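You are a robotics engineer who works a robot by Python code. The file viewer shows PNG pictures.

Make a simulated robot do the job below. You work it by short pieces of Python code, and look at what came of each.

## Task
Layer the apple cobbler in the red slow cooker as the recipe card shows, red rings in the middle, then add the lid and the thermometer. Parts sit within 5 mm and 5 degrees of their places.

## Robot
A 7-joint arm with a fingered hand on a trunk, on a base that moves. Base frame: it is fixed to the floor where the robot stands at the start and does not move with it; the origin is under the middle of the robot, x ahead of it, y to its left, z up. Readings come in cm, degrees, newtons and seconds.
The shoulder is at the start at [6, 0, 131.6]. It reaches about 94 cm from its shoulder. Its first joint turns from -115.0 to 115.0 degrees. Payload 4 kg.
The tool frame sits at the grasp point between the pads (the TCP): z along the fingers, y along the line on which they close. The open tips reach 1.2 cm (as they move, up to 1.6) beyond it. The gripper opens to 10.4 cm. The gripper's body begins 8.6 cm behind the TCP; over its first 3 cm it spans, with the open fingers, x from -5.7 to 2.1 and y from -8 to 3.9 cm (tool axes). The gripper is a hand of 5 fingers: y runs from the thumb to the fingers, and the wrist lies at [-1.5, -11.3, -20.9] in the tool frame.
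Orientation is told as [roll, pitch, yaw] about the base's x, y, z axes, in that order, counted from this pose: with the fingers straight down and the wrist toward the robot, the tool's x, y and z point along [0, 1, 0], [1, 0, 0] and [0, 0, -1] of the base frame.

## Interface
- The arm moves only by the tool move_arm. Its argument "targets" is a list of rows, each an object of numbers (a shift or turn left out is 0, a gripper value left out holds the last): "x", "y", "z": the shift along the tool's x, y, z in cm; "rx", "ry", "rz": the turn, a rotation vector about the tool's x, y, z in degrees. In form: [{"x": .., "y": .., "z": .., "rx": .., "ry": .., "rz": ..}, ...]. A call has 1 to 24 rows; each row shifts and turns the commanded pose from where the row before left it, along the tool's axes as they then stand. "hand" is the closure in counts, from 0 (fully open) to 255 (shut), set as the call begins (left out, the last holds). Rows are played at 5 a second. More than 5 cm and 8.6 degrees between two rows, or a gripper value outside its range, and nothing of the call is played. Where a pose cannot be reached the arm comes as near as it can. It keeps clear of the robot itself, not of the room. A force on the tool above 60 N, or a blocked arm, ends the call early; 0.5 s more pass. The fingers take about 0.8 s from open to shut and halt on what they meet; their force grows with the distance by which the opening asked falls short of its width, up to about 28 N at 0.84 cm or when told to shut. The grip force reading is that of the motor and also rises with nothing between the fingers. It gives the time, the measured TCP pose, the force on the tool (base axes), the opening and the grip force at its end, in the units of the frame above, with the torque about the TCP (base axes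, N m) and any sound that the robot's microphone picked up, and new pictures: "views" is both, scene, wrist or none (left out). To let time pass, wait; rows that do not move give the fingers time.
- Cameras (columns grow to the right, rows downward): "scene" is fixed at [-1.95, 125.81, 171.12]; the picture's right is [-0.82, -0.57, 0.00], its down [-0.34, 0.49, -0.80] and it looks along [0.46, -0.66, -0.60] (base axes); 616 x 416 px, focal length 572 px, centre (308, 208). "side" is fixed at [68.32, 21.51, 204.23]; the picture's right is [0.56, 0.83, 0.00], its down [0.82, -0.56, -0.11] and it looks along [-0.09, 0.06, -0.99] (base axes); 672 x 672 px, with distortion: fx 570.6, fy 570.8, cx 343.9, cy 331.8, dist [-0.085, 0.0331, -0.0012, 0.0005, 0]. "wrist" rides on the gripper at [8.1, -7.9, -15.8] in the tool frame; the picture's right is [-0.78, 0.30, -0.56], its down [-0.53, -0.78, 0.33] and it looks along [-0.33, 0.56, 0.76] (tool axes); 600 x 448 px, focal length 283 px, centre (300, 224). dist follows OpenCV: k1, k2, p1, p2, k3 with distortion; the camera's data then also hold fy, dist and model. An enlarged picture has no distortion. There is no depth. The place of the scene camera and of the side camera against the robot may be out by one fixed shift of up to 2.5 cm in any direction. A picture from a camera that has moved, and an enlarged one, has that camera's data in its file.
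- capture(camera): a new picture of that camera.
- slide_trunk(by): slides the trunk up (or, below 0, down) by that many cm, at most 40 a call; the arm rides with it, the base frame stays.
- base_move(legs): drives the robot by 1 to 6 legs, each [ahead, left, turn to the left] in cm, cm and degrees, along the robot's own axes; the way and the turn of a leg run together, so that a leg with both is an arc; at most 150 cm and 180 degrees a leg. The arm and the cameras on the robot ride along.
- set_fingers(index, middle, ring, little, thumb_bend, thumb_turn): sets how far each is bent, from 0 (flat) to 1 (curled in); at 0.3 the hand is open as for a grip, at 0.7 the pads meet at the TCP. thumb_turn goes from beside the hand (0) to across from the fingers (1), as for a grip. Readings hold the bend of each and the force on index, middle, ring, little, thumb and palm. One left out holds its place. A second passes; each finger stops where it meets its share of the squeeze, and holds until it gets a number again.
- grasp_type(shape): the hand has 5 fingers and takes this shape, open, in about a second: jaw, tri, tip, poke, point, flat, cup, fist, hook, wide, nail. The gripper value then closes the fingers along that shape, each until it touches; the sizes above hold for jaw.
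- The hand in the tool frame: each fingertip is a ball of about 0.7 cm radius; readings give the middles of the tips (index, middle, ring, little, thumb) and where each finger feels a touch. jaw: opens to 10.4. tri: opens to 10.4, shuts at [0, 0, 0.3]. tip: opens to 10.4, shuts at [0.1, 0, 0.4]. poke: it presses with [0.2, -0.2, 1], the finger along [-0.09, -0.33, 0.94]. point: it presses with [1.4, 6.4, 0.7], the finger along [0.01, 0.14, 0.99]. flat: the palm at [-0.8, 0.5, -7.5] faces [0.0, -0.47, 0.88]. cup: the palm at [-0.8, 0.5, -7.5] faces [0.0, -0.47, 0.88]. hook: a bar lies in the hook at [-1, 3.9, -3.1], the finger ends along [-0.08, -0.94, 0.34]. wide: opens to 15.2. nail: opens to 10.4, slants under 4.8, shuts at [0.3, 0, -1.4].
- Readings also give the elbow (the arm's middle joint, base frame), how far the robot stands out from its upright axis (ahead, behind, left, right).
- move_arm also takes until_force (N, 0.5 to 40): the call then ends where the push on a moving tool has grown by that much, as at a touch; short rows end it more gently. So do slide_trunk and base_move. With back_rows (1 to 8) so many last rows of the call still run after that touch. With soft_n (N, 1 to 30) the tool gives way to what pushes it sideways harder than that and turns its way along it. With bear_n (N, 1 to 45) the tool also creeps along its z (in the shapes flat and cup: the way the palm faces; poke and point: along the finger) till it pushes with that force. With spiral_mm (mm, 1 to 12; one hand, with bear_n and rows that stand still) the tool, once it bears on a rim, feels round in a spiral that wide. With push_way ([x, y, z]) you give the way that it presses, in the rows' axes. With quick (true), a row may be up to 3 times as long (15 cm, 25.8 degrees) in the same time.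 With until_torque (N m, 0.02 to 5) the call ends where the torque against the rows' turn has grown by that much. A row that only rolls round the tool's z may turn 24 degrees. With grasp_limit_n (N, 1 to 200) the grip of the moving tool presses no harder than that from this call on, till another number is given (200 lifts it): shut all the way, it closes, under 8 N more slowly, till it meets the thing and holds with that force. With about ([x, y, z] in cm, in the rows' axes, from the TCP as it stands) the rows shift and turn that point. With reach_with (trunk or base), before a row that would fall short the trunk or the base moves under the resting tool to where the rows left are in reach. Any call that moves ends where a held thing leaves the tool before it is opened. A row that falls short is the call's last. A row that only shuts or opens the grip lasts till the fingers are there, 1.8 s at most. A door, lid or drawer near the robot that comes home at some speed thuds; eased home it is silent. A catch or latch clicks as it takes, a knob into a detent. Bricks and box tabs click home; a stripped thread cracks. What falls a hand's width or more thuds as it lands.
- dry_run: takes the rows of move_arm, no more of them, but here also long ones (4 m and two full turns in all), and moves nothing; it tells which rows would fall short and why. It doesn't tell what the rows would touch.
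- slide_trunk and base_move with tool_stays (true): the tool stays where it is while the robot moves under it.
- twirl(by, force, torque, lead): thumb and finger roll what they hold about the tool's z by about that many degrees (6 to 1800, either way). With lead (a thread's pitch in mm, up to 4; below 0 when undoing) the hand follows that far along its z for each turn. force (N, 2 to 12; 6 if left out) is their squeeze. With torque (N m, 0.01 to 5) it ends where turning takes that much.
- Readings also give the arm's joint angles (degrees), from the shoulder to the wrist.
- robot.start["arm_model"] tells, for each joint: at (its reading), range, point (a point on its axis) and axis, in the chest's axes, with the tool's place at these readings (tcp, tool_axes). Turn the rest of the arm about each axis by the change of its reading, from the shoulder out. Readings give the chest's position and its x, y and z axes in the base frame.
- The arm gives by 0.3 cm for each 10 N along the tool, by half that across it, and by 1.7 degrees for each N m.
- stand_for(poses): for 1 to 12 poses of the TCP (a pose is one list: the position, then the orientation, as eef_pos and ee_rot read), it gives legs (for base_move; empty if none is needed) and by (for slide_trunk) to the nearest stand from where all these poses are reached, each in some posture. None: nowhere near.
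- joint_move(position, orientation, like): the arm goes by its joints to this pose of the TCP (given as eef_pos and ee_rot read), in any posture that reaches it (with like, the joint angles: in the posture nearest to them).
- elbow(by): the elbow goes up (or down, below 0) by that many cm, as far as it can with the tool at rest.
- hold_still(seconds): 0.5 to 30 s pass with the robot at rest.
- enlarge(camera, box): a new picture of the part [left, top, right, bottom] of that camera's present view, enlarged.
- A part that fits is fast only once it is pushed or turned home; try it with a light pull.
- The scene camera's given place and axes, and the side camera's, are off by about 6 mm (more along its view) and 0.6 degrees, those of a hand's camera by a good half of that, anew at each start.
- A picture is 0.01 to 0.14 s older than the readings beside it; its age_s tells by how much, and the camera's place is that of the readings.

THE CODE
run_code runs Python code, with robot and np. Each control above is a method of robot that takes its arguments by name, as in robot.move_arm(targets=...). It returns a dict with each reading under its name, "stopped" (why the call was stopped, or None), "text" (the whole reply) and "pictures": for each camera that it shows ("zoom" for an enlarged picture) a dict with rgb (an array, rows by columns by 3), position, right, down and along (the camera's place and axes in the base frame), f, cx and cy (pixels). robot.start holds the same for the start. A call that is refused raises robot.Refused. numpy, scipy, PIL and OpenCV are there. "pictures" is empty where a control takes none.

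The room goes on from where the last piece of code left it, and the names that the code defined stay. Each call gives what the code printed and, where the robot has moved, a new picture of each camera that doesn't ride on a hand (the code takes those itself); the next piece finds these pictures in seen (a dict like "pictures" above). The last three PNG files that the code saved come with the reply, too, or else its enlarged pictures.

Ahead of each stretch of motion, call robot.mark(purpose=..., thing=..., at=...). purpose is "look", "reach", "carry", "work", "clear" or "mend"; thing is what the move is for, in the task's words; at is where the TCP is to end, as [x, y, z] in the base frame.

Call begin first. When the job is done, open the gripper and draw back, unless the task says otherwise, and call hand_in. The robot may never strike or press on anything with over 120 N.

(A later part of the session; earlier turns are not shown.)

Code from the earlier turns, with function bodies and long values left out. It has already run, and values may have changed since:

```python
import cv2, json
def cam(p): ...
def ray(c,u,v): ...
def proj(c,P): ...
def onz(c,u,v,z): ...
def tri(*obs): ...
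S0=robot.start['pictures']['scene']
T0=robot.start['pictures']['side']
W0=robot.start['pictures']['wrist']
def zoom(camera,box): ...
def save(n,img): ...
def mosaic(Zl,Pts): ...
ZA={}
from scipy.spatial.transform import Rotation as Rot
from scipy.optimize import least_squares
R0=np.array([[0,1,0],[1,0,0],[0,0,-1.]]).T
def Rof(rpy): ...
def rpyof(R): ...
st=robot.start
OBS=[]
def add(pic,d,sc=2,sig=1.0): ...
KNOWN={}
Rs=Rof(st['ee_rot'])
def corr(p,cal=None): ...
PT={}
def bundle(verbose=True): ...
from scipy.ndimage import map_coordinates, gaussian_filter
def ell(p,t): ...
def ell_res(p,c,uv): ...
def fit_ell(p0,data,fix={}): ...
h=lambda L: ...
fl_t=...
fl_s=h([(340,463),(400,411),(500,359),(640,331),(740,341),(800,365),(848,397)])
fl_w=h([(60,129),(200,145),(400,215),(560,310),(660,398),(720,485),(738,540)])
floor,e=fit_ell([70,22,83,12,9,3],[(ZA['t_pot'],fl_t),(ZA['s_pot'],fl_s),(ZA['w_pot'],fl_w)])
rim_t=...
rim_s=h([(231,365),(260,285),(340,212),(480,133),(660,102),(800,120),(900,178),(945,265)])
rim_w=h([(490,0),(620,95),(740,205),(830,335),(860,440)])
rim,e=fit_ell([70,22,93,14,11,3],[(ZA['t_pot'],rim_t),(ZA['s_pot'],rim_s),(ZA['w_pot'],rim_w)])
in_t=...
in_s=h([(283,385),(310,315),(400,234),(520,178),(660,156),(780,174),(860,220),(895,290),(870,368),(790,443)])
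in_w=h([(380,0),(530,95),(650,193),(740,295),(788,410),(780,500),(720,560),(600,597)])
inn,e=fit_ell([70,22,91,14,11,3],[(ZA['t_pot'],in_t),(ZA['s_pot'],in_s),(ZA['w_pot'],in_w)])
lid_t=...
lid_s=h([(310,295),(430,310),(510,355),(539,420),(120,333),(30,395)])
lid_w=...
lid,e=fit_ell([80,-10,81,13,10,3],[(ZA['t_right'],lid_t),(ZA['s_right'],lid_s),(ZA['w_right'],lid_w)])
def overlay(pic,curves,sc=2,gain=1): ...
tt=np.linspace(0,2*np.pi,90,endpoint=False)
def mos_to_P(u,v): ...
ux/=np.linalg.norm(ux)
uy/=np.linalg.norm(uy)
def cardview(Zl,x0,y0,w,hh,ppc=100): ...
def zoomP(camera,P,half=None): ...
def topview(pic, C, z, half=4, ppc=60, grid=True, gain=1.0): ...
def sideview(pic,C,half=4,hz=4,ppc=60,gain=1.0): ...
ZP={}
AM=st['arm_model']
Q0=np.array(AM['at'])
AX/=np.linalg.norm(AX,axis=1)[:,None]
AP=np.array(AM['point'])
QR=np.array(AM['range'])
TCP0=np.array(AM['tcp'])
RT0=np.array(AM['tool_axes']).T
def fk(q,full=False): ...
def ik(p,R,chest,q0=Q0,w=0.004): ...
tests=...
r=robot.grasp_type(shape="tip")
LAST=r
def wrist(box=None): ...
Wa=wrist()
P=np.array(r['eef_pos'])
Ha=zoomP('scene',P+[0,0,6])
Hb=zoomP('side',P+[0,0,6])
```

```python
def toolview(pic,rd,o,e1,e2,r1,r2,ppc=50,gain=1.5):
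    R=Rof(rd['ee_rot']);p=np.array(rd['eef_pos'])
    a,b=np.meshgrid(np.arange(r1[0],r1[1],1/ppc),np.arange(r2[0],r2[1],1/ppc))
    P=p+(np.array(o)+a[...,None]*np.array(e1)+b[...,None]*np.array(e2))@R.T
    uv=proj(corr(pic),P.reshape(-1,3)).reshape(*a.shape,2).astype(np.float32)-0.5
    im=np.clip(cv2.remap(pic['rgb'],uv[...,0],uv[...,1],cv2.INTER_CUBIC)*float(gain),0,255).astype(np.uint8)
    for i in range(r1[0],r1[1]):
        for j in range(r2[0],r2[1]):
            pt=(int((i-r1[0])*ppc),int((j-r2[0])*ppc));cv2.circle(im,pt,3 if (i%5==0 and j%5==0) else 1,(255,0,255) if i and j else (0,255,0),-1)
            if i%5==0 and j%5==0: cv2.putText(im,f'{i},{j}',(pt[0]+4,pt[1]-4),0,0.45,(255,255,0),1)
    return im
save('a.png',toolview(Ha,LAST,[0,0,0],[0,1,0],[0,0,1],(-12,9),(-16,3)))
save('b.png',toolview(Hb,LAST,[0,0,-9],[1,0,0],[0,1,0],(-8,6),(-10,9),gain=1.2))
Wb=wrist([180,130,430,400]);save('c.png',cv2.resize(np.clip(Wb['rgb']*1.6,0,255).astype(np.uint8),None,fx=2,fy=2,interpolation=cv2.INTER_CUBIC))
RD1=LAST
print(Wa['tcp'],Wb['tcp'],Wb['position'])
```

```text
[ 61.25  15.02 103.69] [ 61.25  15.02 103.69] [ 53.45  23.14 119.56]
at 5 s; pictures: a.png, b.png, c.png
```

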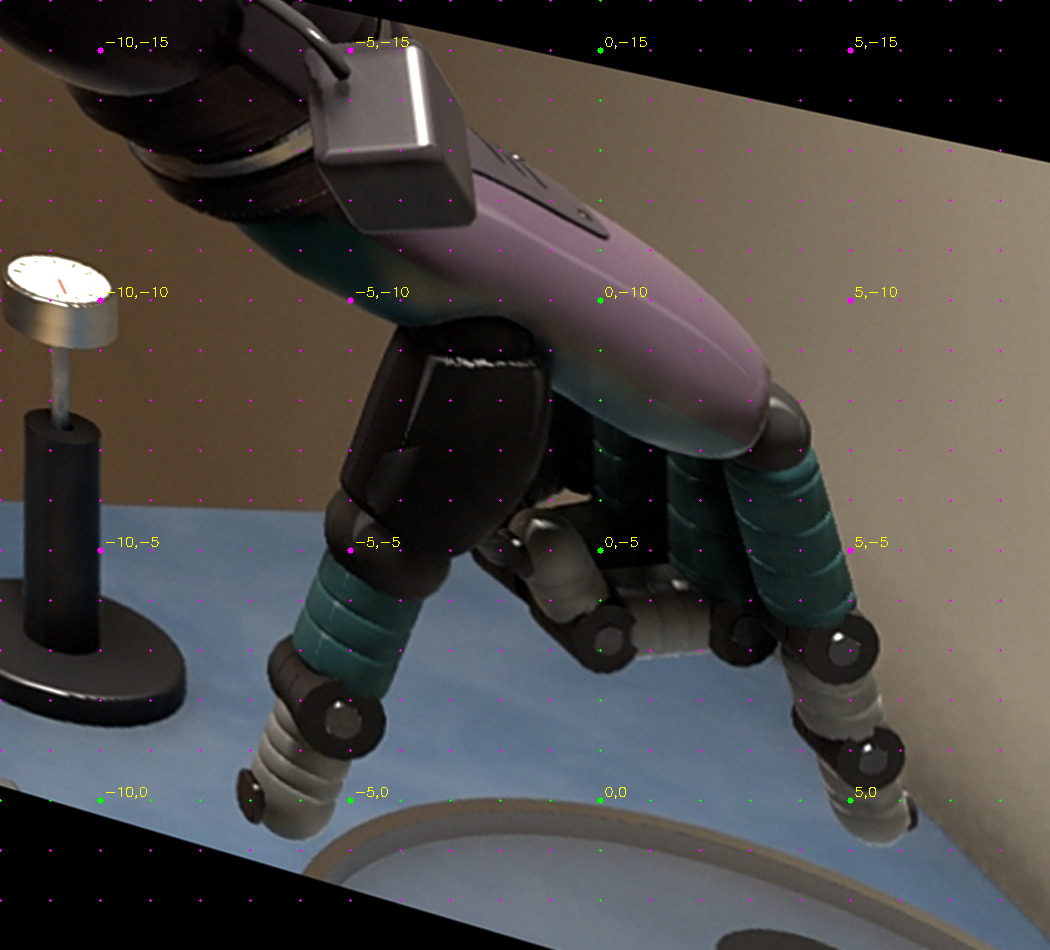

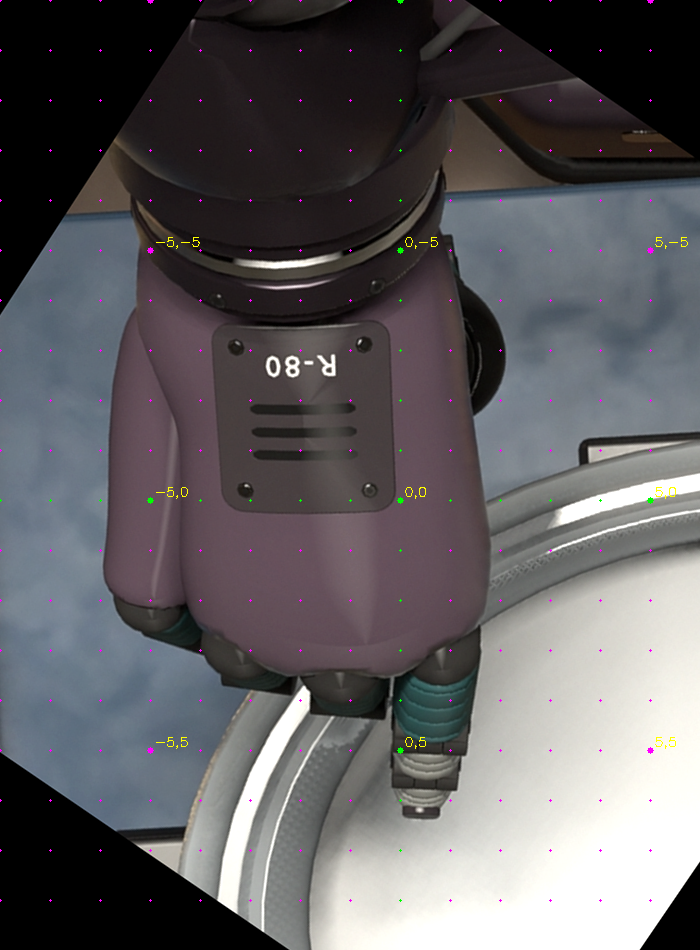

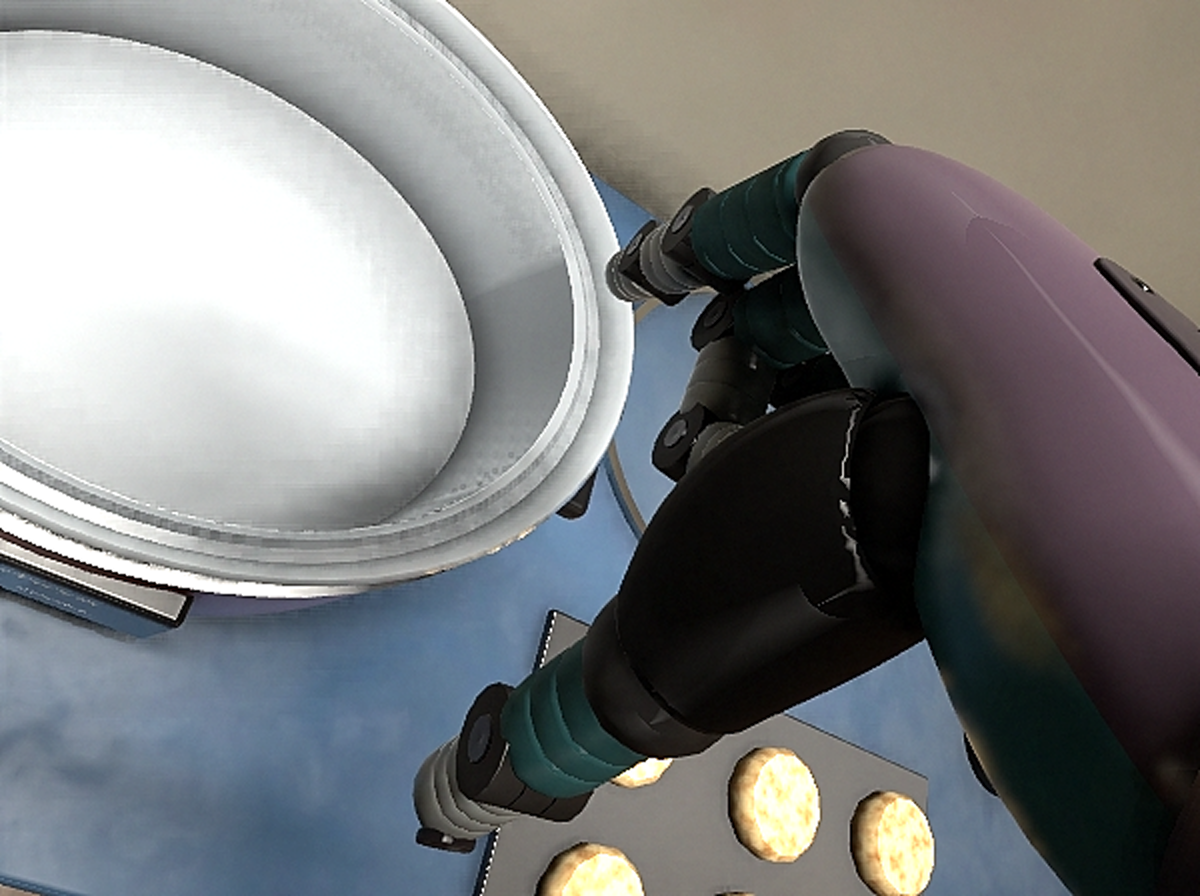

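```python
def seg(a,b,ra,rb,n=4):
    return [list(np.array(a)*(1-t)+np.array(b)*t)+[ra*(1-t)+rb*t] for t in np.linspace(0,1,n)]
def handmodel(w):
    h=w/2+0.7;S=[]
    pip=3.5+0.27*h;dip=h+max(0,1.2-0.25*h)-0.1
    S+=seg([0.8,3.2,-8],[0.45,pip,-3.6],0.95,0.9)+seg([0.45,pip,-3.6],[0.2,dip,-1.3],0.9,0.8)+seg([0.2,dip,-1.3],[0.05,h,0.5],0.8,0.72)
    for m,p,d,t in [([-1.2,3.5,-7.9],[-1,3,-3.7],[-.9,.65,-3.3],[-.9,-.3,-4.7]),([-3.1,3,-8.2],[-2.7,2.4,-4],[-2.55,.1,-3.5],[-2.5,-.86,-4.9]),([-5,2.2,-8.8],[-4.1,1.9,-4.7],[-3.8,-.3,-4.1],[-3.7,-1,-5.6])]:
        S+=seg(m,p,0.95,0.95)+seg(p,d,0.95,0.85)+seg(d,t,0.85,0.7)
    tm=-(2.2+0.35*h)
    S+=seg([0,-2.8,-10],[0,(tm-2.8)/2,-7.5],1.6,2.0)+seg([0,(tm-2.8)/2,-7.5],[0,tm,-5.3],2.0,1.3)+seg([0,tm,-5.3],[0,-h*0.7-1.3,-2],1.3,1.05)+seg([0,-h*0.7-1.3,-2],[0,-h-.1,0.4],1.05,0.85)
    for x in (-4.6,-2,0.6): S+=seg([x,2,-9],[x*0.8,-5,-13],1.3,1.6,6)
    S+=seg([-1.9,-6,-14],[-1.5,-11.3,-20.9],3.3,4.5)
    S+=[[8.1,-7.9,-16.5,3.0]]
    return np.array(S)
POT=dict(c=np.array([69.78,22.78]),th=3.4,z=84.04)
ttt=np.linspace(0,2*np.pi,240,endpoint=False)
from scipy.spatial import cKDTree
def potcloud():
    L=[]
    for z in np.arange(0,7.7,0.25):
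        f=z/7.6;L.append(np.c_[(9.8+0.3*f)*np.cos(ttt),(12.3+0.3*f)*np.sin(ttt),np.full(240,z)])
    for d,z in [(0.3,7.6),(0.6,7.6),(0.8,7.9),(0.9,8.3),(1.0,8.8),(1.2,8.9),(1.5,8.9),(1.9,8.9)]:
        L.append(np.c_[(10.1+d)*np.cos(ttt),(12.6+d)*np.sin(ttt),np.full(240,z)])
    return cKDTree(np.vstack(L))
PC=potcloud();PITCH=6.35
SL=dict(RF=(.5,0),RN=(-.5,0),FL=(.5,1),NL=(-.5,1),FR=(.5,-1),NR=(-.5,-1));SL={k:np.array(v)*PITCH for k,v in SL.items()}
def Rgrip(yaw,tilt):  # tilt>0 leans the hand's body toward the tool's +x side
    return Rot.from_euler('z',yaw,degrees=True).as_matrix()@Rot.from_euler('x',-tilt,degrees=True).as_matrix()@R0
def cyl_d(P,c,r,z0,z1):
    dr=np.hypot(P[:,0]-c[0],P[:,1]-c[1])-r;dz=np.maximum(z0-P[:,2],P[:,2]-z1)
    return np.where((dr<0)&(dz<0),np.maximum(dr,dz),np.hypot(np.maximum(dr,0),np.maximum(dz,0)))
def clear(slot,h,w,yaw,tilt,obst):
    M=handmodel(w);P=(M[:,:3]-[0,0,0.5])@Rgrip(yaw,tilt).T+[*SL[slot],h]
    d=PC.query(P)[0];out=((P[:,0]/10.1)**2+(P[:,1]/12.6)**2>1)&(P[:,2]<7.6);d=np.where(out,-d,d)-M[:,3]
    e=min([(cyl_d(P,*o)-M[:,3]).min() for o in obst]+[9])
    return d.min(),e
print(Rgrip(0,20))
yaws=list(range(-100,101,10))
def table(slot,h,w,obst,yaws=yaws,tilts=(0,10,20,30)):
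    print(slot,'yaw ',' '.join('%5d'%y for y in yaws))
    for t in tilts: print('  t%3d '%t,' '.join('%5.1f'%min(clear(slot,h,w,y,t,obst)) for y in yaws))
ring=lambda s:(SL[s],2.85,0,2);bis=lambda s:(SL[s],2.5,2,3.9)
print('rings')
table('RN',1.1,6.9,[ring('RF')],tilts=(0,))
for s in ['FL','NL','FR','NR']: table(s,1.1,6.9,[ring(k) for k in SL if k!=s])
print('first green on a side')
for s in ['FL','NL','FR','NR']: table(s,1.1,6.9,[ring(k) for k in ('RF','RN')])
print('cubes')
for s in SL: table(s,2.9,2.7,[],yaws=[-90,0,90])
print('biscuits')
for s in SL: table(s,3.1,6.1,[bis(k) for k in SL if k!=s])
```

```text
.4  -0.9  -1.2  -1.4  -1.2  -0.7  -0.6  -0.7  -0.7  -0.6  -0.9  -1.2  -1.4  -1.2
  t 10   -1.4  -1.6  -1.4  -0.9  -0.5   0.2   0.2  -0.4  -0.9  -1.2  -1.4  -1.2  -0.7  -0.6  -0.7  -0.7  -0.7  -0.9  -1.2  -1.4  -1.2
  t 20   -1.4  -1.6  -1.4  -1.0  -0.6   0.0  -0.0  -0.6  -1.0  -1.2  -1.4  -1.2  -0.7  -0.6  -0.7  -0.8  -1.0  -1.1  -1.2  -1.4  -1.2
  t 30   -1.4  -1.6  -1.4  -1.0  -0.8  -0.3  -0.2  -0.7  -1.1  -1.2  -1.4  -1.2  -0.7  -0.6  -1.0  -1.3  -1.6  -1.9  -2.0  -2.0  -2.0
first green on a side
FL yaw   -100   -90   -80   -70   -60   -50   -40   -30   -20   -10     0    10    20    30    40    50    60    70    80    90   100
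  t  0   -1.2  -1.4  -1.2  -0.7  -0.1   0.6   1.3   1.0   0.4   0.0  -0.4  -0.6  -0.8  -0.8  -0.8  -0.8  -0.7  -0.9  -1.4  -1.6  -1.4
  t 10   -1.2  -1.4  -1.2  -0.7  -0.1   0.6   0.9   0.4  -0.1  -0.4  -0.7  -0.8  -1.1  -1.1  -1.0  -0.8  -0.7  -0.9  -1.4  -1.6  -1.4
  t 20   -1.2  -1.4  -1.2  -0.8  -0.6  -0.3  -0.2  -0.6  -0.8  -1.0  -1.1  -1.3  -1.3  -1.3  -1.2  -0.8  -0.7  -0.9  -1.4  -1.6  -1.4
  t 30   -2.0  -2.0  -2.0  -2.0  -1.6  -1.5  -1.3  -1.5  -1.7  -1.7  -1.7  -1.7  -1.6  -1.5  -1.3  -1.1  -0.7  -0.9  -1.4  -1.6  -1.4
NL yaw   -100   -90   -80   -70   -60   -50   -40   -30   -20   -10     0    10    20    30    40    50    60    70    80    90   100
  t  0   -1.2  -1.4  -1.2  -0.7  -0.6  -0.7  -0.7  -0.6  -0.5  -0.3  -0.0   0.4   0.8   1.4   1.1   0.4  -0.3  -0.9  -1.4  -1.6  -1.4
  t 10   -1.2  -1.4  -1.2  -0.7  -0.6  -0.7  -0.7  -0.7  -0.6  -0.5  -0.3  -0.1   0.1   0.4   0.8   0.4  -0.3  -0.9  -1.4  -1.6  -1.4
  t 20   -1.2  -1.4  -1.2  -0.7  -0.5  -0.7  -0.8  -0.9  -1.1  -1.1  -1.1  -1.0  -0.9  -0.7  -0.4  -0.2  -0.5  -0.9  -1.4  -1.6  -1.4
  t 30   -1.2  -1.4  -1.2  -0.7  -0.6  -1.0  -1.3  -1.5  -1.9  -2.0  -2.0  -2.0  -2.0  -1.6  -1.5  -1.4  -1.5  -1.7  -1.7  -1.7  -1.7
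FR yaw   -100   -90   -80   -70   -60   -50   -40   -30   -20   -10     0    10    20    30    40    50    60    70    80    90   100
  t  0   -1.4  -1.6  -1.4  -0.9  -0.8  -0.8  -0.7  -0.8  -0.6  -0.6  -0.8  -0.8  -0.8  -0.8  -0.8  -0.7  -0.5  -0.9  -1.2  -1.4  -1.2
  t 10   -1.4  -1.6  -1.4  -1.1  -1.1  -1.1  -0.8  -0.7  -0.5  -0.1   0.1   0.1   0.0   0.1   0.3   0.2  -0.4  -0.9  -1.2  -1.4  -1.2
  t 20   -1.4  -1.6  -1.4  -1.3  -1.3  -1.2  -1.0  -0.7  -0.4   0.0   0.3   0.7   1.0   1.1   0.6  -0.0  -0.6  -1.0  -1.2  -1.4  -1.2
  t 30   -1.7  -1.7  -1.7  -1.6  -1.5  -1.4  -1.2  -0.8  -0.4   0.0   0.3   0.4  -0.0  -0.1  -0.0  -0.2  -0.7  -1.1  -1.2  -1.4  -1.2
NR yaw   -100   -90   -80   -70   -60   -50   -40   -30   -20   -10     0    10    20    30    40    50    60    70    80    90   100
  t  0   -1.4  -1.6  -1.4  -0.9  -0.8  -0.8  -0.7  -0.4  -0.1   0.3  -0.0  -0.3  -0.5  -0.6  -0.7  -0.7  -0.6  -0.9  -1.2  -1.4  -1.2
  t 10   -1.4  -1.6  -1.4  -0.9  -0.5   0.2   0.5   0.8   0.9   0.5   0.1  -0.2  -0.5  -0.6  -0.7  -0.7  -0.7  -0.9  -1.2  -1.4  -1.2
  t 20   -1.4  -1.6  -1.4  -1.0  -0.6   0.0   0.6   1.3   0.9   0.5   0.1  -0.2  -0.4  -0.6  -0.7  -0.8  -1.0  -1.1  -1.2  -1.4  -1.2
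  t 30   -1.4  -1.6  -1.4  -1.0  -0.8  -0.3   0.3   0.7   0.1  -0.1   0.1  -0.2  -0.4  -0.6  -1.0  -1.3  -1.6  -1.9  -2.0  -2.0  -2.0
cubes
RF yaw    -90     0    90
  t  0    4.7   1.9   1.8
  t 10    3.9   1.9   2.9
  t 20    2.8   1.8   4.0
  t 30    1.5   1.7   2.1
RN yaw    -90     0    90
  t  0    1.8   2.8   4.7
  t 10    2.9   2.8   3.9
  t 20    4.0   2.6   2.8
  t 30    2.1   2.1   1.5
FL yaw    -90     0    90
  t  0    1.2   0.2  -0.3
  t 10    0.8  -0.2   0.7
  t 20    0.2  -0.6   1.1
  t 30   -0.7  -1.1   1.2
NL yaw    -90     0    90
  t  0    0.6   1.2   0.3
  t 10    1.4   0.7  -0.1
  t 20    1.8   0.2  -0.5
  t 30    2.0  -0.7  -1.1
FR yaw    -90     0    90
  t  0    0.3  -0.3   0.6
  t 10   -0.1   0.7   1.4
  t 20   -0.5   1.1   1.8
  t 30   -1.1   1.3   2.0
NR yaw    -90     0    90
  t  0   -0.3   0.6   1.2
  t 10    0.7   1.5   0.8
  t 20    1.1   1.8   0.2
  t 30    1.2   1.9  -0.7
biscuits
RF yaw   -100   -90   -80   -70   -60   -50   -40   -30   -20   -10     0    10    20    30    40    50    60    70    80    90   100
  t  0   -0.8  -0.9  -0.8  -0.4   0.2   0.8   0.8   0.2  -0.4  -0.8  -0.9  -0.8  -0.4   0.2   0.8   0.8   0.2  -0.4  -0.8  -0.9  -0.8
  t 10   -0.7  -0.8  -0.8  -0.5   0.0   0.6   0.9   0.2  -0.3  -0.7  -0.8  -0.8  -0.5   0.0   0.6   0.6   0.1  -0.3  -0.7  -0.8  -0.8
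  t 20   -0.7  -0.9  -0.9  -0.6  -0.1   0.4   0.9   0.3  -0.3  -0.7  -0.9  -0.9  -0.6  -0.1   0.4   0.4  -0.1  -0.5  -0.7  -0.9  -0.9
  t 30   -0.7  -0.9  -0.9  -0.7  -0.2   0.1   0.7   0.3  -0.3  -0.7  -0.9  -0.9  -0.7  -0.2   0.1   0.1  -0.3  -0.6  -0.7  -0.9  -0.9
RN yaw   -100   -90   -80   -70   -60   -50   -40   -30   -20   -10     0    10    20    30    40    50    60    70    80    90   100
  t  0   -0.8  -0.9  -0.8  -0.4   0.2   0.8   0.8   0.2  -0.3  -0.6  -0.7  -0.5  -0.1   0.4   1.1   0.8   0.2  -0.4  -0.8  -0.9  -0.8
  t 10   -0.7  -0.8  -0.8  -0.5   0.0   0.6   0.6   0.1  -0.3  -0.6  -0.7  -0.5  -0.1   0.4   1.1   0.6   0.1  -0.3  -0.7  -0.8  -0.8
  t 20   -0.7  -0.9  -0.9  -0.6  -0.1   0.4   0.4  -0.1  -0.5  -0.7  -0.7  -0.5  -0.1   0.4   1.0   0.4  -0.1  -0.5  -0.7  -0.9  -0.9
  t 30   -0.7  -0.9  -0.9  -0.7  -0.2   0.1   0.1  -0.3  -0.6  -0.7  -0.7  -0.5  -0.1   0.4   0.7   0.1  -0.3  -0.6  -0.7  -0.9  -0.9
FL yaw   -100   -90   -80   -70   -60   -50   -40   -30   -20   -10     0    10    20    30    40    50    60    70    80    90   100
  t  0   -0.6  -0.7  -0.5  -0.1   0.4   1.1   0.8   0.2  -0.4  -0.8  -0.9  -0.8  -0.6  -0.7  -0.7  -0.7  -0.6  -0.4  -0.8  -0.9  -0.8
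  t 10   -0.6  -0.7  -0.5  -0.1   0.4   1.1   0.9   0.2  -0.3  -0.7  -0.8  -0.8  -0.8  -0.8  -0.8  -0.7  -0.5  -0.3  -0.7  -0.8  -0.8
  t 20   -0.7  -0.7  -0.5  -0.1   0.4   0.8   0.3   0.0  -0.4  -0.7  -1.0  -1.1  -1.2  -1.1  -1.0  -0.8  -0.5  -0.3  -0.7  -0.9  -0.9
  t 30   -0.9  -0.8  -0.8  -0.7  -0.5  -0.4  -0.5  -0.8  -0.8  -1.1  -1.3  -1.4  -1.4  -1.3  -1.2  -0.8  -0.5  -0.3  -0.7  -0.9  -0.9
NL yaw   -100   -90   -80   -70   -60   -50   -40   -30   -20   -10     0    10    20    30    40    50    60    70    80    90   100
  t  0   -0.6  -0.7  -0.5  -0.1  -0.3  -0.3  -0.4  -0.3  -0.3  -0.6  -0.7  -0.5  -0.1   0.4   1.1   0.8   0.2  -0.4  -0.8  -0.9  -0.8
  t 10   -0.6  -0.7  -0.5  -0.1  -0.2  -0.3  -0.4  -0.4  -0.3  -0.6  -0.7  -0.5  -0.1   0.4   1.1   0.9   0.2  -0.3  -0.7  -0.8  -0.8
  t 20   -0.7  -0.7  -0.5  -0.1  -0.1  -0.3  -0.4  -0.5  -0.5  -0.7  -0.7  -0.5  -0.1   0.4   0.7   0.4   0.1  -0.3  -0.7  -0.9  -1.0
  t 30   -0.7  -0.7  -0.5  -0.1  -0.1  -0.3  -0.5  -0.7  -0.8  -0.9  -0.8  -0.8  -0.7  -0.6  -0.4  -0.5  -0.7  -0.8  -1.1  -1.3  -1.4
FR yaw   -100   -90   -80   -70   -60   -50   -40   -30   -20   -10     0    10    20    30    40    50    60    70    80    90   100
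  t  0   -0.8  -0.9  -0.8  -0.6  -0.7  -0.8  -0.7  -0.6  -0.4  -0.8  -0.9  -0.8  -0.4  -0.1  -0.1  -0.0   0.1  -0.3  -0.6  -0.7  -0.5
  t 10   -0.7  -0.8  -0.8  -0.8  -0.8  -0.8  -0.8  -0.6  -0.3  -0.7  -0.8  -0.8  -0.5   0.0   0.6   0.6   0.1  -0.3  -0.6  -0.7  -0.5
  t 20   -0.7  -0.9  -1.0  -1.1  -1.1  -1.1  -0.8  -0.6  -0.3  -0.7  -0.9  -0.9  -0.6  -0.1   0.4   0.4  -0.1  -0.5  -0.7  -0.7  -0.5
  t 30   -1.1  -1.3  -1.4  -1.4  -1.4  -1.2  -1.0  -0.6  -0.3  -0.7  -0.9  -0.9  -0.7  -0.2   0.1   0.1  -0.3  -0.6  -0.7  -0.7  -0.5
NR yaw   -100   -90   -80   -70   -60   -50   -40   -30   -20   -10     0    10    20    30    40    50    60    70    80    90   100
  t  0   -0.8  -0.9  -0.8  -0.4  -0.1  -0.1   0.0   0.1  -0.3  -0.6  -0.7  -0.5  -0.2  -0.3  -0.4  -0.3  -0.3  -0.3  -0.6  -0.7  -0.5
  t 10   -0.7  -0.8  -0.8  -0.5   0.0   0.6   0.6   0.1  -0.3  -0.6  -0.7  -0.5  -0.1  -0.3  -0.4  -0.4  -0.3  -0.3  -0.6  -0.7  -0.5
  t 20   -0.7  -0.9  -0.9  -0.6  -0.1   0.4   0.4  -0.1  -0.5  -0.7  -0.7  -0.5  -0.1  -0.2  -0.4  -0.4  -0.5  -0.5  -0.7  -0.7  -0.5
  t 30   -0.7  -0.9  -0.9  -0.7  -0.2   0.1   0.1  -0.3  -0.6  -0.7  -0.7  -0.5  -0.1  -0.2  -0.4  -0.6  -0.8  -0.9  -0.9  -0.8  -0.8
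at 5 s; pictures: none, as the robot has not moved
```

```python
def samp(pic,P,ch=None):
    uv=proj(corr(pic),P.reshape(-1,3))-0.5;im=pic['rgb'].astype(float)
    g=im@np.array([.3,.59,.11]) if ch is None else im@np.array(ch,float)
    return map_coordinates(g,[uv[:,1],uv[:,0]],order=1,cval=np.nan).reshape(P.shape[:-1])
def circle_edges(pic,C,r,sign,win=0.5,n=72,R=np.eye(3),ch=None,thr=25):
    t=np.linspace(0,2*np.pi,n,endpoint=False);rr=np.arange(r-win,r+win,0.01)
    D=np.c_[np.cos(t),np.sin(t),0*t]@R.T
    g=samp(pic,np.array(C)+D[:,None,:]*rr[None,:,None],ch)
    from scipy.ndimage import gaussian_filter1d
    d=gaussian_filter1d(g,3,axis=1,order=1)*sign*7.5;d=np.nan_to_num(d)
    k=d.argmax(1);ok=(d.max(1)>thr)&(k>2)&(k<len(rr)-3)
    return np.c_[np.cos(t),np.sin(t)][ok]*rr[k][ok,None]
def ransac_c(E,rs,tol=0.05,free=False):
    best=None
    g=np.arange(-0.8,0.81,0.04);G=np.stack(np.meshgrid(g,g),-1).reshape(-1,2);sc=np.zeros(len(G))
    for e,r in zip(E,rs):
        if len(e): sc+=np.exp(-((np.linalg.norm(e[None]-G[:,None],axis=2)-r)/0.06)**2).sum(1)
    c=G[sc.argmax()];s=1.
    for it in range(3):
        I=[e[np.abs(np.linalg.norm(e-c,axis=1)-r*s)<tol*1.6] for e,r in zip(E,rs)]
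        f=lambda x:np.concatenate([np.linalg.norm(e-x[:2],axis=1)-r*(x[2] if free else 1) for e,r in zip(I,rs)]+[[0.01*(x[2]-1)]])
        o=least_squares(f,[*c,s],loss='soft_l1',f_scale=0.02);c=o.x[:2];s=o.x[2]
    return c,s,[len(e) for e in I],o.fun.std()
RH,RO=1.225,2.65
def find_ring(pic,C,free=True,R=np.eye(3),win=0.6):
    C=np.array(C,float)
    for w in (win,0.2):
        E=[circle_edges(pic,C,RH,+1,w,R=R,thr=12),circle_edges(pic,C,RO,-1,w,R=R,ch=[0,.6,.4],thr=12)]
        c,s,n,e=ransac_c(E,[RH,RO],free=free);C=C+R@[c[0],c[1],0]
    return C,round(s,3),n,round(e,3)
RINGS=['R1','R2','G1','G2','G3','G4']
OBS[:]=[o for o in OBS if o[0] not in RINGS]
for n in RINGS:
    for pic in ZP[n]:
        C,s,k,e=find_ring(pic,PT[n]);print(n,pic['kind'],C-PT[n],s,k,e)
        OBS.append((n,pic,*proj(corr(pic),C),0.7))
R1_=Rof(RD1['ee_rot']);ft=np.array(RD1['eef_pos'])+np.array(RD1['fingertips'])@R1_.T
KNOWN['i1']=ft[0];KNOWN['t1']=ft[4]
add(Ha,dict(i1=(392,628),t1=(880,764)),sig=4)
# biscuits: match the top's texture against the overhead picture
def match(pic,ref,C,Cref=None,rad=1.9,search=0.8,ppc=40):
    Cref=C if Cref is None else Cref
    A=topview(ref,Cref,Cref[2],rad,ppc,False).astype(np.float32)[...,2];B=topview(pic,C,C[2],rad+search,ppc,False).astype(np.float32)[...,2]
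    A=cv2.GaussianBlur(A,(0,0),1.5);B=cv2.GaussianBlur(B,(0,0),1.5)
    n=A.shape[0];yy,xx=np.mgrid[:n,:n];m=((xx-n/2+.5)**2+(yy-n/2+.5)**2<(n/2)**2).astype(np.float32)
    S=np.nan_to_num(cv2.matchTemplate(B,A,cv2.TM_CCOEFF_NORMED,mask=m),posinf=0,neginf=0);j,i=np.unravel_index(S.argmax(),S.shape)
    o=(S.shape[0]-1)/2
    return np.array(C)+[-(j-o)/ppc,-(i-o)/ppc,0],round(float(S.max()),2)
Wc=wrist([260,330,420,448])
for n in ['K1','K3','K4','K5','K6']:
    ref=ZP[n][0];o=[o for o in OBS if o[0]==n and o[1]['kind']=='side'][0];Cref=onz(corr(o[1]),o[2],o[3],PT[n][2])
    C,s=match(Wc,ref,PT[n],Cref);print(n,C-PT[n],s)
    if s>0.7: OBS.append((n,Wc,*proj(corr(Wc),C),1.5))
bundle()
```

```text
R1 side [0.   0.01 0.  ] 0.998 [72, 72] 0.009
R1 scene [0.01 0.01 0.  ] 0.998 [72, 72] 0.009
R2 side [ 0.   -0.01  0.  ] 0.996 [72, 72] 0.01
R2 scene [-0.02  0.05  0.  ] 0.997 [72, 72] 0.009
G1 side [ 0.01 -0.01  0.  ] 0.997 [72, 72] 0.01
G1 scene [-0.05  0.07  0.  ] 0.997 [72, 72] 0.009
G2 side [-0.    0.01  0.  ] 0.997 [72, 72] 0.01
G2 scene [-0.04  0.04  0.  ] 0.997 [72, 72] 0.01
G3 side [ 0.02 -0.03  0.  ] 0.997 [72, 72] 0.01
G3 scene [-0.05  0.05  0.  ] 0.996 [72, 72] 0.01
G4 side [ 0.03 -0.02  0.  ] 0.997 [72, 72] 0.011
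G4 scene [-0.06  0.08  0.  ] 0.996 [72, 72] 0.011
K1 [0.12 0.38 0.  ] 0.99
K3 [0.17 0.45 0.  ] 0.99
K4 [0.12 0.45 0.  ] 0.99
K5 [0.2  0.48 0.  ] 0.99
K6 [0.1 0.5 0. ] 0.99
scene [-0.69  1.76 -1.91  0.09 -0.66  0.26]
side [-0.12  0.83 -0.54 -0.13  0.37 -0.09]
wrist [-0.   -0.07 -0.25  0.01 -0.16  0.06]
cost 14.517121104320658 207
B1 [61.83 44.56 82.36] [0.17 0.19 0.16]
B2 [61.07 48.   82.36] [0.18 0.2  0.16]
G1 [59.35 62.96 82.85] [0.2  0.21 0.15]
G2 [52.28 63.43 82.87] [0.2  0.21 0.15]
G3 [54.96 71.09 82.85] [0.22 0.23 0.15]
G4 [55.16 79.39 82.84] [0.24 0.24 0.15]
K1 [55.64 -3.92 82.34] [0.13 0.15 0.14]
K2 [63.14 -3.42 82.33] [0.14 0.17 0.14]
K3 [ 56.24 -12.45  82.34] [0.14 0.16 0.14]
K4 [ 62.97 -12.95  82.34] [0.14 0.17 0.14]
K5 [ 56.76 -20.94  82.34] [0.15 0.18 0.14]
K6 [ 63.82 -21.67  82.34] [0.16 0.18 0.14]
R1 [54.65 45.93 82.88] [0.16 0.19 0.14]
R2 [58.82 54.8  82.86] [0.18 0.2  0.15]
Y1 [52.22 51.55 82.44] [0.18 0.2  0.16]
Y2 [52.87 54.53 82.44] [0.19 0.21 0.16]
Y3 [50.31 77.13 82.44] [0.24 0.24 0.16]
Y4 [61.02 79.13 82.44] [0.25 0.25 0.16]
cardBL [66.71 85.31 80.02] [0.27 0.27 0.16]
cardBR [69.18 43.12 80.02] [0.18 0.2  0.17]
dial [ 72.74 -31.74  91.02] [0.18 0.2  0.17]
knob [ 80.97 -10.44  84.3 ] [0.17 0.19 0.19]
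tb1 [ 53.81 -41.91  80.01] [0.2  0.24 0.16]
tb2 [ 93.87 -39.44  80.01] [0.26 0.26 0.17]
tr1 [51.78  0.58 80.43] [0.13 0.17 0.15]
tr2 [66.52  1.61 80.42] [0.15 0.17 0.15]
tr3 [ 53.49 -26.22  80.43] [0.17 0.2  0.15]
tr4 [ 68.29 -25.18  80.43] [0.18 0.2  0.15]
[]
at 5 s; pictures: 089_zoom.png
```

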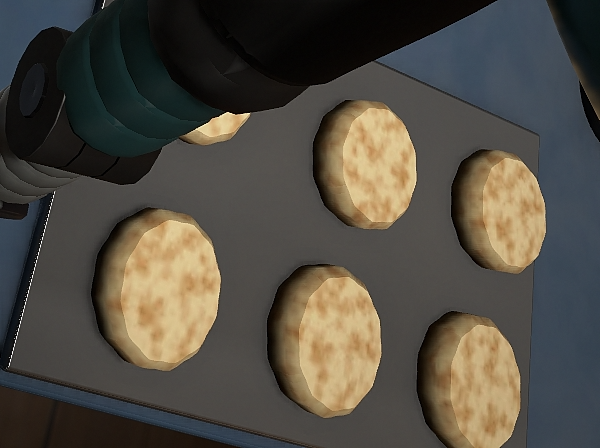

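```python
from scipy.interpolate import BSpline
def cur():
    return np.array(LAST['eef_pos']),Rof(LAST['ee_rot'])
def ytp(R):  # yaw, tilt, pitch with R = Rz(yaw) Rx(-tilt) Ry(pitch) R0
    y,t,p=Rot.from_matrix(R@R0.T).as_euler('ZXY',degrees=True);return np.array([y,-t,p])
def Rytp(y,t,p=0): return Rot.from_euler('ZXY',[y,-t,p],degrees=True).as_matrix()@R0
def curve(ctrl,deg=2):
    p,R=cur();C=np.array([[*p,*ytp(R)]]+[list(c)+[0]*(6-len(c)) for c in ctrl],float)
    k=min(deg,len(C)-1);n=len(C);kn=np.r_[[0]*k,np.linspace(0,1,n-k+1),[1]*k]
    return BSpline(kn,C,k)(np.linspace(0,1,400))
def plan(ctrl,v=4.2,w=7.5,deg=2,ease=True,nmin=1):
    Q=curve(ctrl,deg);d=np.diff(Q,axis=0)
    s=np.r_[0,np.cumsum(np.maximum(np.linalg.norm(d[:,:3],axis=1)/v,np.linalg.norm(d[:,3:],axis=1)/w)+1e-9)]
    L=s[-1];n=max(nmin,int(np.ceil(L)))
    while True:
        wt=np.ones(n)
        if ease and n>=3: wt[0]=0.55;wt[-1]=0.45
        if ease and n>=6: wt[1]=0.9;wt[-2]=0.8
        if L/wt.sum()<=1.0: break
        n+=1
    ss=np.cumsum(wt)/wt.sum()*L
    return np.stack([np.interp(ss,s,Q[:,i]) for i in range(6)],1)
def rows_of(Q):
    p,R=cur();rows=[]
    for q in Q:
        R2=Rytp(*q[3:]);d=R.T@(q[:3]-p);rv=np.degrees(Rot.from_matrix(R.T@R2).as_rotvec())
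        rows.append(dict(zip(['x','y','z','rx','ry','rz'],[round(float(a),4) for a in (*d,*rv)])));p,R=q[:3],R2
    return rows
def cnt(w): return int(round(np.clip(255*(1-w/10.36),0,255)))
def brief(r):
    p=np.array(r['eef_pos']);print('t',r['t'],'p',p,'ytp',ytp(Rof(r['ee_rot'])),'F',r['wrist_force'],'open',r['opening'],'grip',r['finger_force'],r['finger forces'],'stop',r['stopped'])
    known=('t:','eef_pos','ee_rot','wrist_force','moment','opening','finger_force','shape','bend','finger forces','fingertips','joint angles','elbow','trunk travel','robot x','stands out','chest ')
    for l in r['text'].split('\n'):
        if not l.startswith(known): print('   >',l)
    print('   q',r['joint angles'],'tips',r['fingertips'][0],r['fingertips'][4])
def move(Q,**kw):
    global LAST
    rows=rows_of(Q) if not isinstance(Q,list) else Q
    assert len(rows)<=24,len(rows)
    r=robot.move_arm(targets=rows,**kw);LAST=r;brief(r);return r
def dry(Q): print(len(Q),robot.dry_run(targets=rows_of(Q))['text'])
def scene_obst(skip=()):
    O=[]
    for n in ONBOARD:
        if n in skip: continue
        z=PT[n][2]
        O.append((PT[n][:2],{'R':2.9,'G':2.9,'B':1.05,'Y':1.08,'K':2.52}[n[0]],z-2,z))
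    return O
ONBOARD=set(RINGS+['B1','B2','Y1','Y2','Y3','Y4']+['K%d'%i for i in range(1,7)])
def world_clear(q,w,skip=(),held=None):
    M=handmodel(w);P=M[:,:3]@Rytp(*q[3:6]).T+q[:3];rad=M[:,3]
    if held is not None:
        t=np.linspace(0,6.28,12,endpoint=False);P=np.vstack([P,q[:3]+np.c_[(held-.9)*np.cos(t),(held-.9)*np.sin(t),0*t-0.7]]);rad=np.r_[rad,[.9]*12]
    a=np.radians(POT['th']);Rp=np.array([[np.cos(a),-np.sin(a),0],[np.sin(a),np.cos(a),0],[0,0,1]])
    L=(P-[*POT['c'],POT['z']])@Rp
    dp=PC.query(L)[0];ro=np.sqrt((L[:,0]/11.9)**2+(L[:,1]/15)**2);outside=ro>1
    dp=np.where(outside,np.minimum(dp,np.hypot((ro-1)*12,np.maximum(L[:,2]-8.9,0))),dp)
    nrm=np.cross(ux,uy);nrm*=-np.sign(nrm[0]);rel=P-PT['cardBR'];hh=-rel@uy;ww=-rel@ux
    dc=np.sqrt((rel@nrm)**2+np.maximum(0,hh-30.5)**2+np.maximum(0,np.maximum(-ww,ww-42.5))**2)
    do=min([(cyl_d(P,*o)-rad).min() for o in scene_obst(skip)]+[9])
    return np.round([(dp-rad).min(),(dc-rad).min(),do],1)
def pathclear(Q,w,skip=(),held=None):
    p,R=cur();A=np.vstack([[*p,*ytp(R)],Q]);A=np.vstack([A[1:],(A[1:]+A[:-1])/2]);print('clear pot/card/parts',np.min([world_clear(q,w,skip,held) for q in A],0))
def refit_pot():
    global floor,rim,inn,lid
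    floor,e=fit_ell(floor,[(ZA['t_pot'],fl_t),(ZA['s_pot'],fl_s),(ZA['w_pot'],fl_w)]);print('floor',floor,e)
    rim,e=fit_ell(rim,[(ZA['t_pot'],rim_t),(ZA['s_pot'],rim_s),(ZA['w_pot'],rim_w)]);print('rim',rim,e)
    inn,e=fit_ell(inn,[(ZA['t_pot'],in_t),(ZA['s_pot'],in_s),(ZA['w_pot'],in_w)]);print('inner',inn,e)
    lid,e=fit_ell(lid,[(ZA['t_right'],lid_t),(ZA['s_right'],lid_s),(ZA['w_right'],lid_w)]);print('lid',lid,e)
    POT.update(c=(floor[:2]+rim[:2]+inn[:2])/3,z=floor[2]);print(POT)
refit_pot()
for n in RINGS:
    print(n,[(y,world_clear(np.array([*PT[n][:2],82.5,y,0,0]),7.4,[n])[2]) for y in range(-60,91,15)])
x,y=PT['R1'][:2]
Q=plan([[58,32,103,25,0],[x,y,99,43,0],[x,y,88.5,43,0]]);pathclear(Q,10);dry(Q)
```

```text
floor [69.98 23.05 83.66 12.51  9.95  3.48] 0.09169365821976187
rim [70.04 23.05 92.53 14.96 11.75  3.51] 0.1334567252884463
inner [70.04 23.04 91.34 12.82 10.25  3.29] 0.16475591632666972
lid [ 80.89 -10.4   80.55  13.84  10.97   3.43] 0.09809240896207114
{'c': array([70.02, 23.05]), 'th': 3.4, 'z': np.float64(83.65566522683181)}
R1 [(-60, np.float64(-0.2)), (-45, np.float64(0.6)), (-30, np.float64(1.6)), (-15, np.float64(1.1)), (0, np.float64(1.0)), (15, np.float64(0.6)), (30, np.float64(0.9)), (45, np.float64(1.7)), (60, np.float64(1.8)), (75, np.float64(1.9)), (90, np.float64(0.8))]
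R2 [(-60, np.float64(1.2)), (-45, np.float64(2.1)), (-30, np.float64(1.3)), (-15, np.float64(0.2)), (0, np.float64(-0.5)), (15, np.float64(-0.1)), (30, np.float64(0.9)), (45, np.float64(1.5)), (60, np.float64(0.9)), (75, np.float64(0.3)), (90, np.float64(0.2))]
G1 [(-60, np.float64(1.0)), (-45, np.float64(0.9)), (-30, np.float64(-0.2)), (-15, np.float64(-0.9)), (0, np.float64(-1.1)), (15, np.float64(-0.6)), (30, np.float64(0.4)), (45, np.float64(1.5)), (60, np.float64(0.8)), (75, np.float64(0.1)), (90, np.float64(-0.1))]
G2 [(-60, np.float64(2.1)), (-45, np.float64(1.0)), (-30, np.float64(-0.0)), (-15, np.float64(-0.8)), (0, np.float64(-0.9)), (15, np.float64(-0.3)), (30, np.float64(0.6)), (45, np.float64(0.8)), (60, np.float64(0.2)), (75, np.float64(0.1)), (90, np.float64(0.6))]
G3 [(-60, np.float64(1.2)), (-45, np.float64(1.3)), (-30, np.float64(1.9)), (-15, np.float64(2.9)), (0, np.float64(3.2)), (15, np.float64(2.9)), (30, np.float64(1.7)), (45, np.float64(0.7)), (60, np.float64(0.0)), (75, np.float64(-0.1)), (90, np.float64(0.3))]
G4 [(-60, np.float64(1.5)), (-45, np.float64(2.0)), (-30, np.float64(0.9)), (-15, np.float64(-0.0)), (0, np.float64(-0.3)), (15, np.float64(-0.7)), (30, np.float64(-1.0)), (45, np.float64(-0.0)), (60, np.float64(1.1)), (75, np.float64(0.3)), (90, np.float64(0.0))]
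clear pot/card/parts [ 7.2 12.   4.8]
11 every row is in reach
fingertips at the last pose, as now bent (base frame): [[58.7, 49.9, 88.2], [55.0, 45.0, 93.1], [55.7, 43.5, 93.4], [56.4, 42.5, 94.1], [50.3, 41.8, 88.3]]
at 5 s; pictures: scene, side
```

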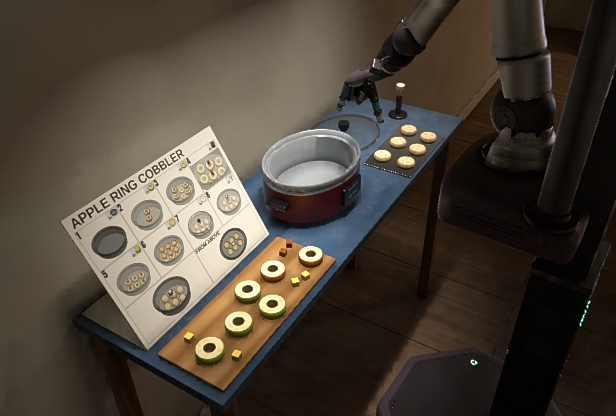

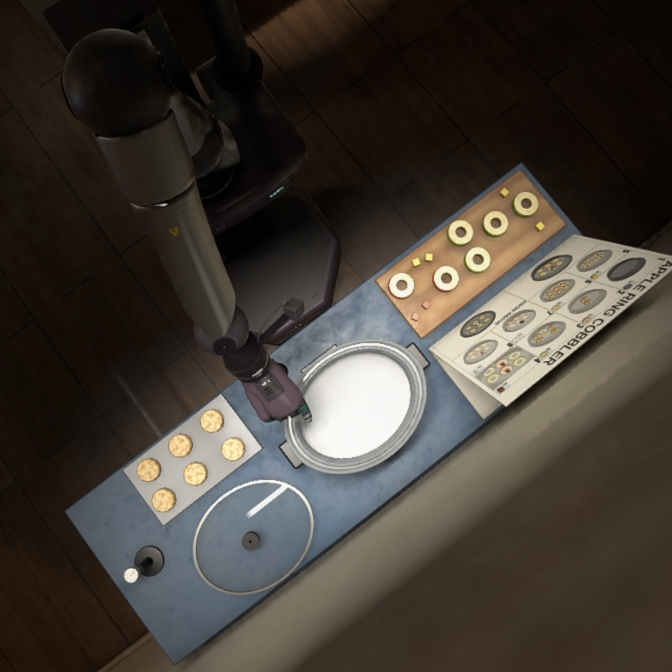

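```python
robot.mark(purpose="reach",thing="red apple ring",at=[float(x),float(y),82.5])
move(Q,hand=cnt(7.5))
W1=wrist();save('a.png',overlay(W1,[np.array([PT[n] for n in PT])]+[ell(p,tt) for p in(floor,rim)]))
def wzoom(P,half=75):
    p,R=cur();base=dict(W0);Rw=R@Rs.T
    for a in ('right','down','along'): base[a]=Rw@W0[a]
    base['position']=p+Rw@(W0['position']-np.array(st['eef_pos']));base['kind']='wrist';base['R']=R
    u,v=proj(corr(base),P)
    if not(0<u<600 and 0<v<448) or (np.array(P)-base['position'])@base['along']<0: return None
    w=2*half;hh=w*448/600;x0=int(np.clip(u-half,0,600-w));y0=int(np.clip(v-hh/2,0,448-hh))
    return wrist([x0,y0,x0+w,y0+hh])
def obs_rings(names,addit=True):
    for n in names:
        z=wzoom(PT[n],90)
        if z is None: continue
        C,s,k,e=find_ring(z,PT[n]);print(n,C-PT[n],s,k,e)
        if addit and k[0]>30 and k[1]>30 and e<0.03: OBS.append((n,z,*proj(corr(z),C),1.5))
obs_rings(RINGS)
```

```text
t 8.9 p [54.63 45.83 88.4 ] ytp [43.  -0.  -0.1] F [-0.2, -0.4, -0.3] open 7.8 grip 0.0 [0.0, 0.0, 0.1, 0.0, 0.1, 0.1] stop None
   > joints allow a turn about the tool's z of: [230.0, -330.0]
   q [-34.5, 46.0, -9.5, 127.4, -27.7, -33.0, 15.7] tips [0.03, 4.46, 0.39] [0.01, -4.58, 0.25]
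R1 [ 0.36 -0.09  0.  ] 1.026 [67, 67] 0.013
R2 [0.41 0.08 0.  ] 1.024 [72, 72] 0.013
G1 [0.39 0.22 0.  ] 1.023 [72, 72] 0.013
G2 [0.26 0.21 0.  ] 1.023 [72, 72] 0.013
G3 [0.29 0.33 0.  ] 1.02 [72, 72] 0.014
at 9 s; pictures: scene, side, a.png
```

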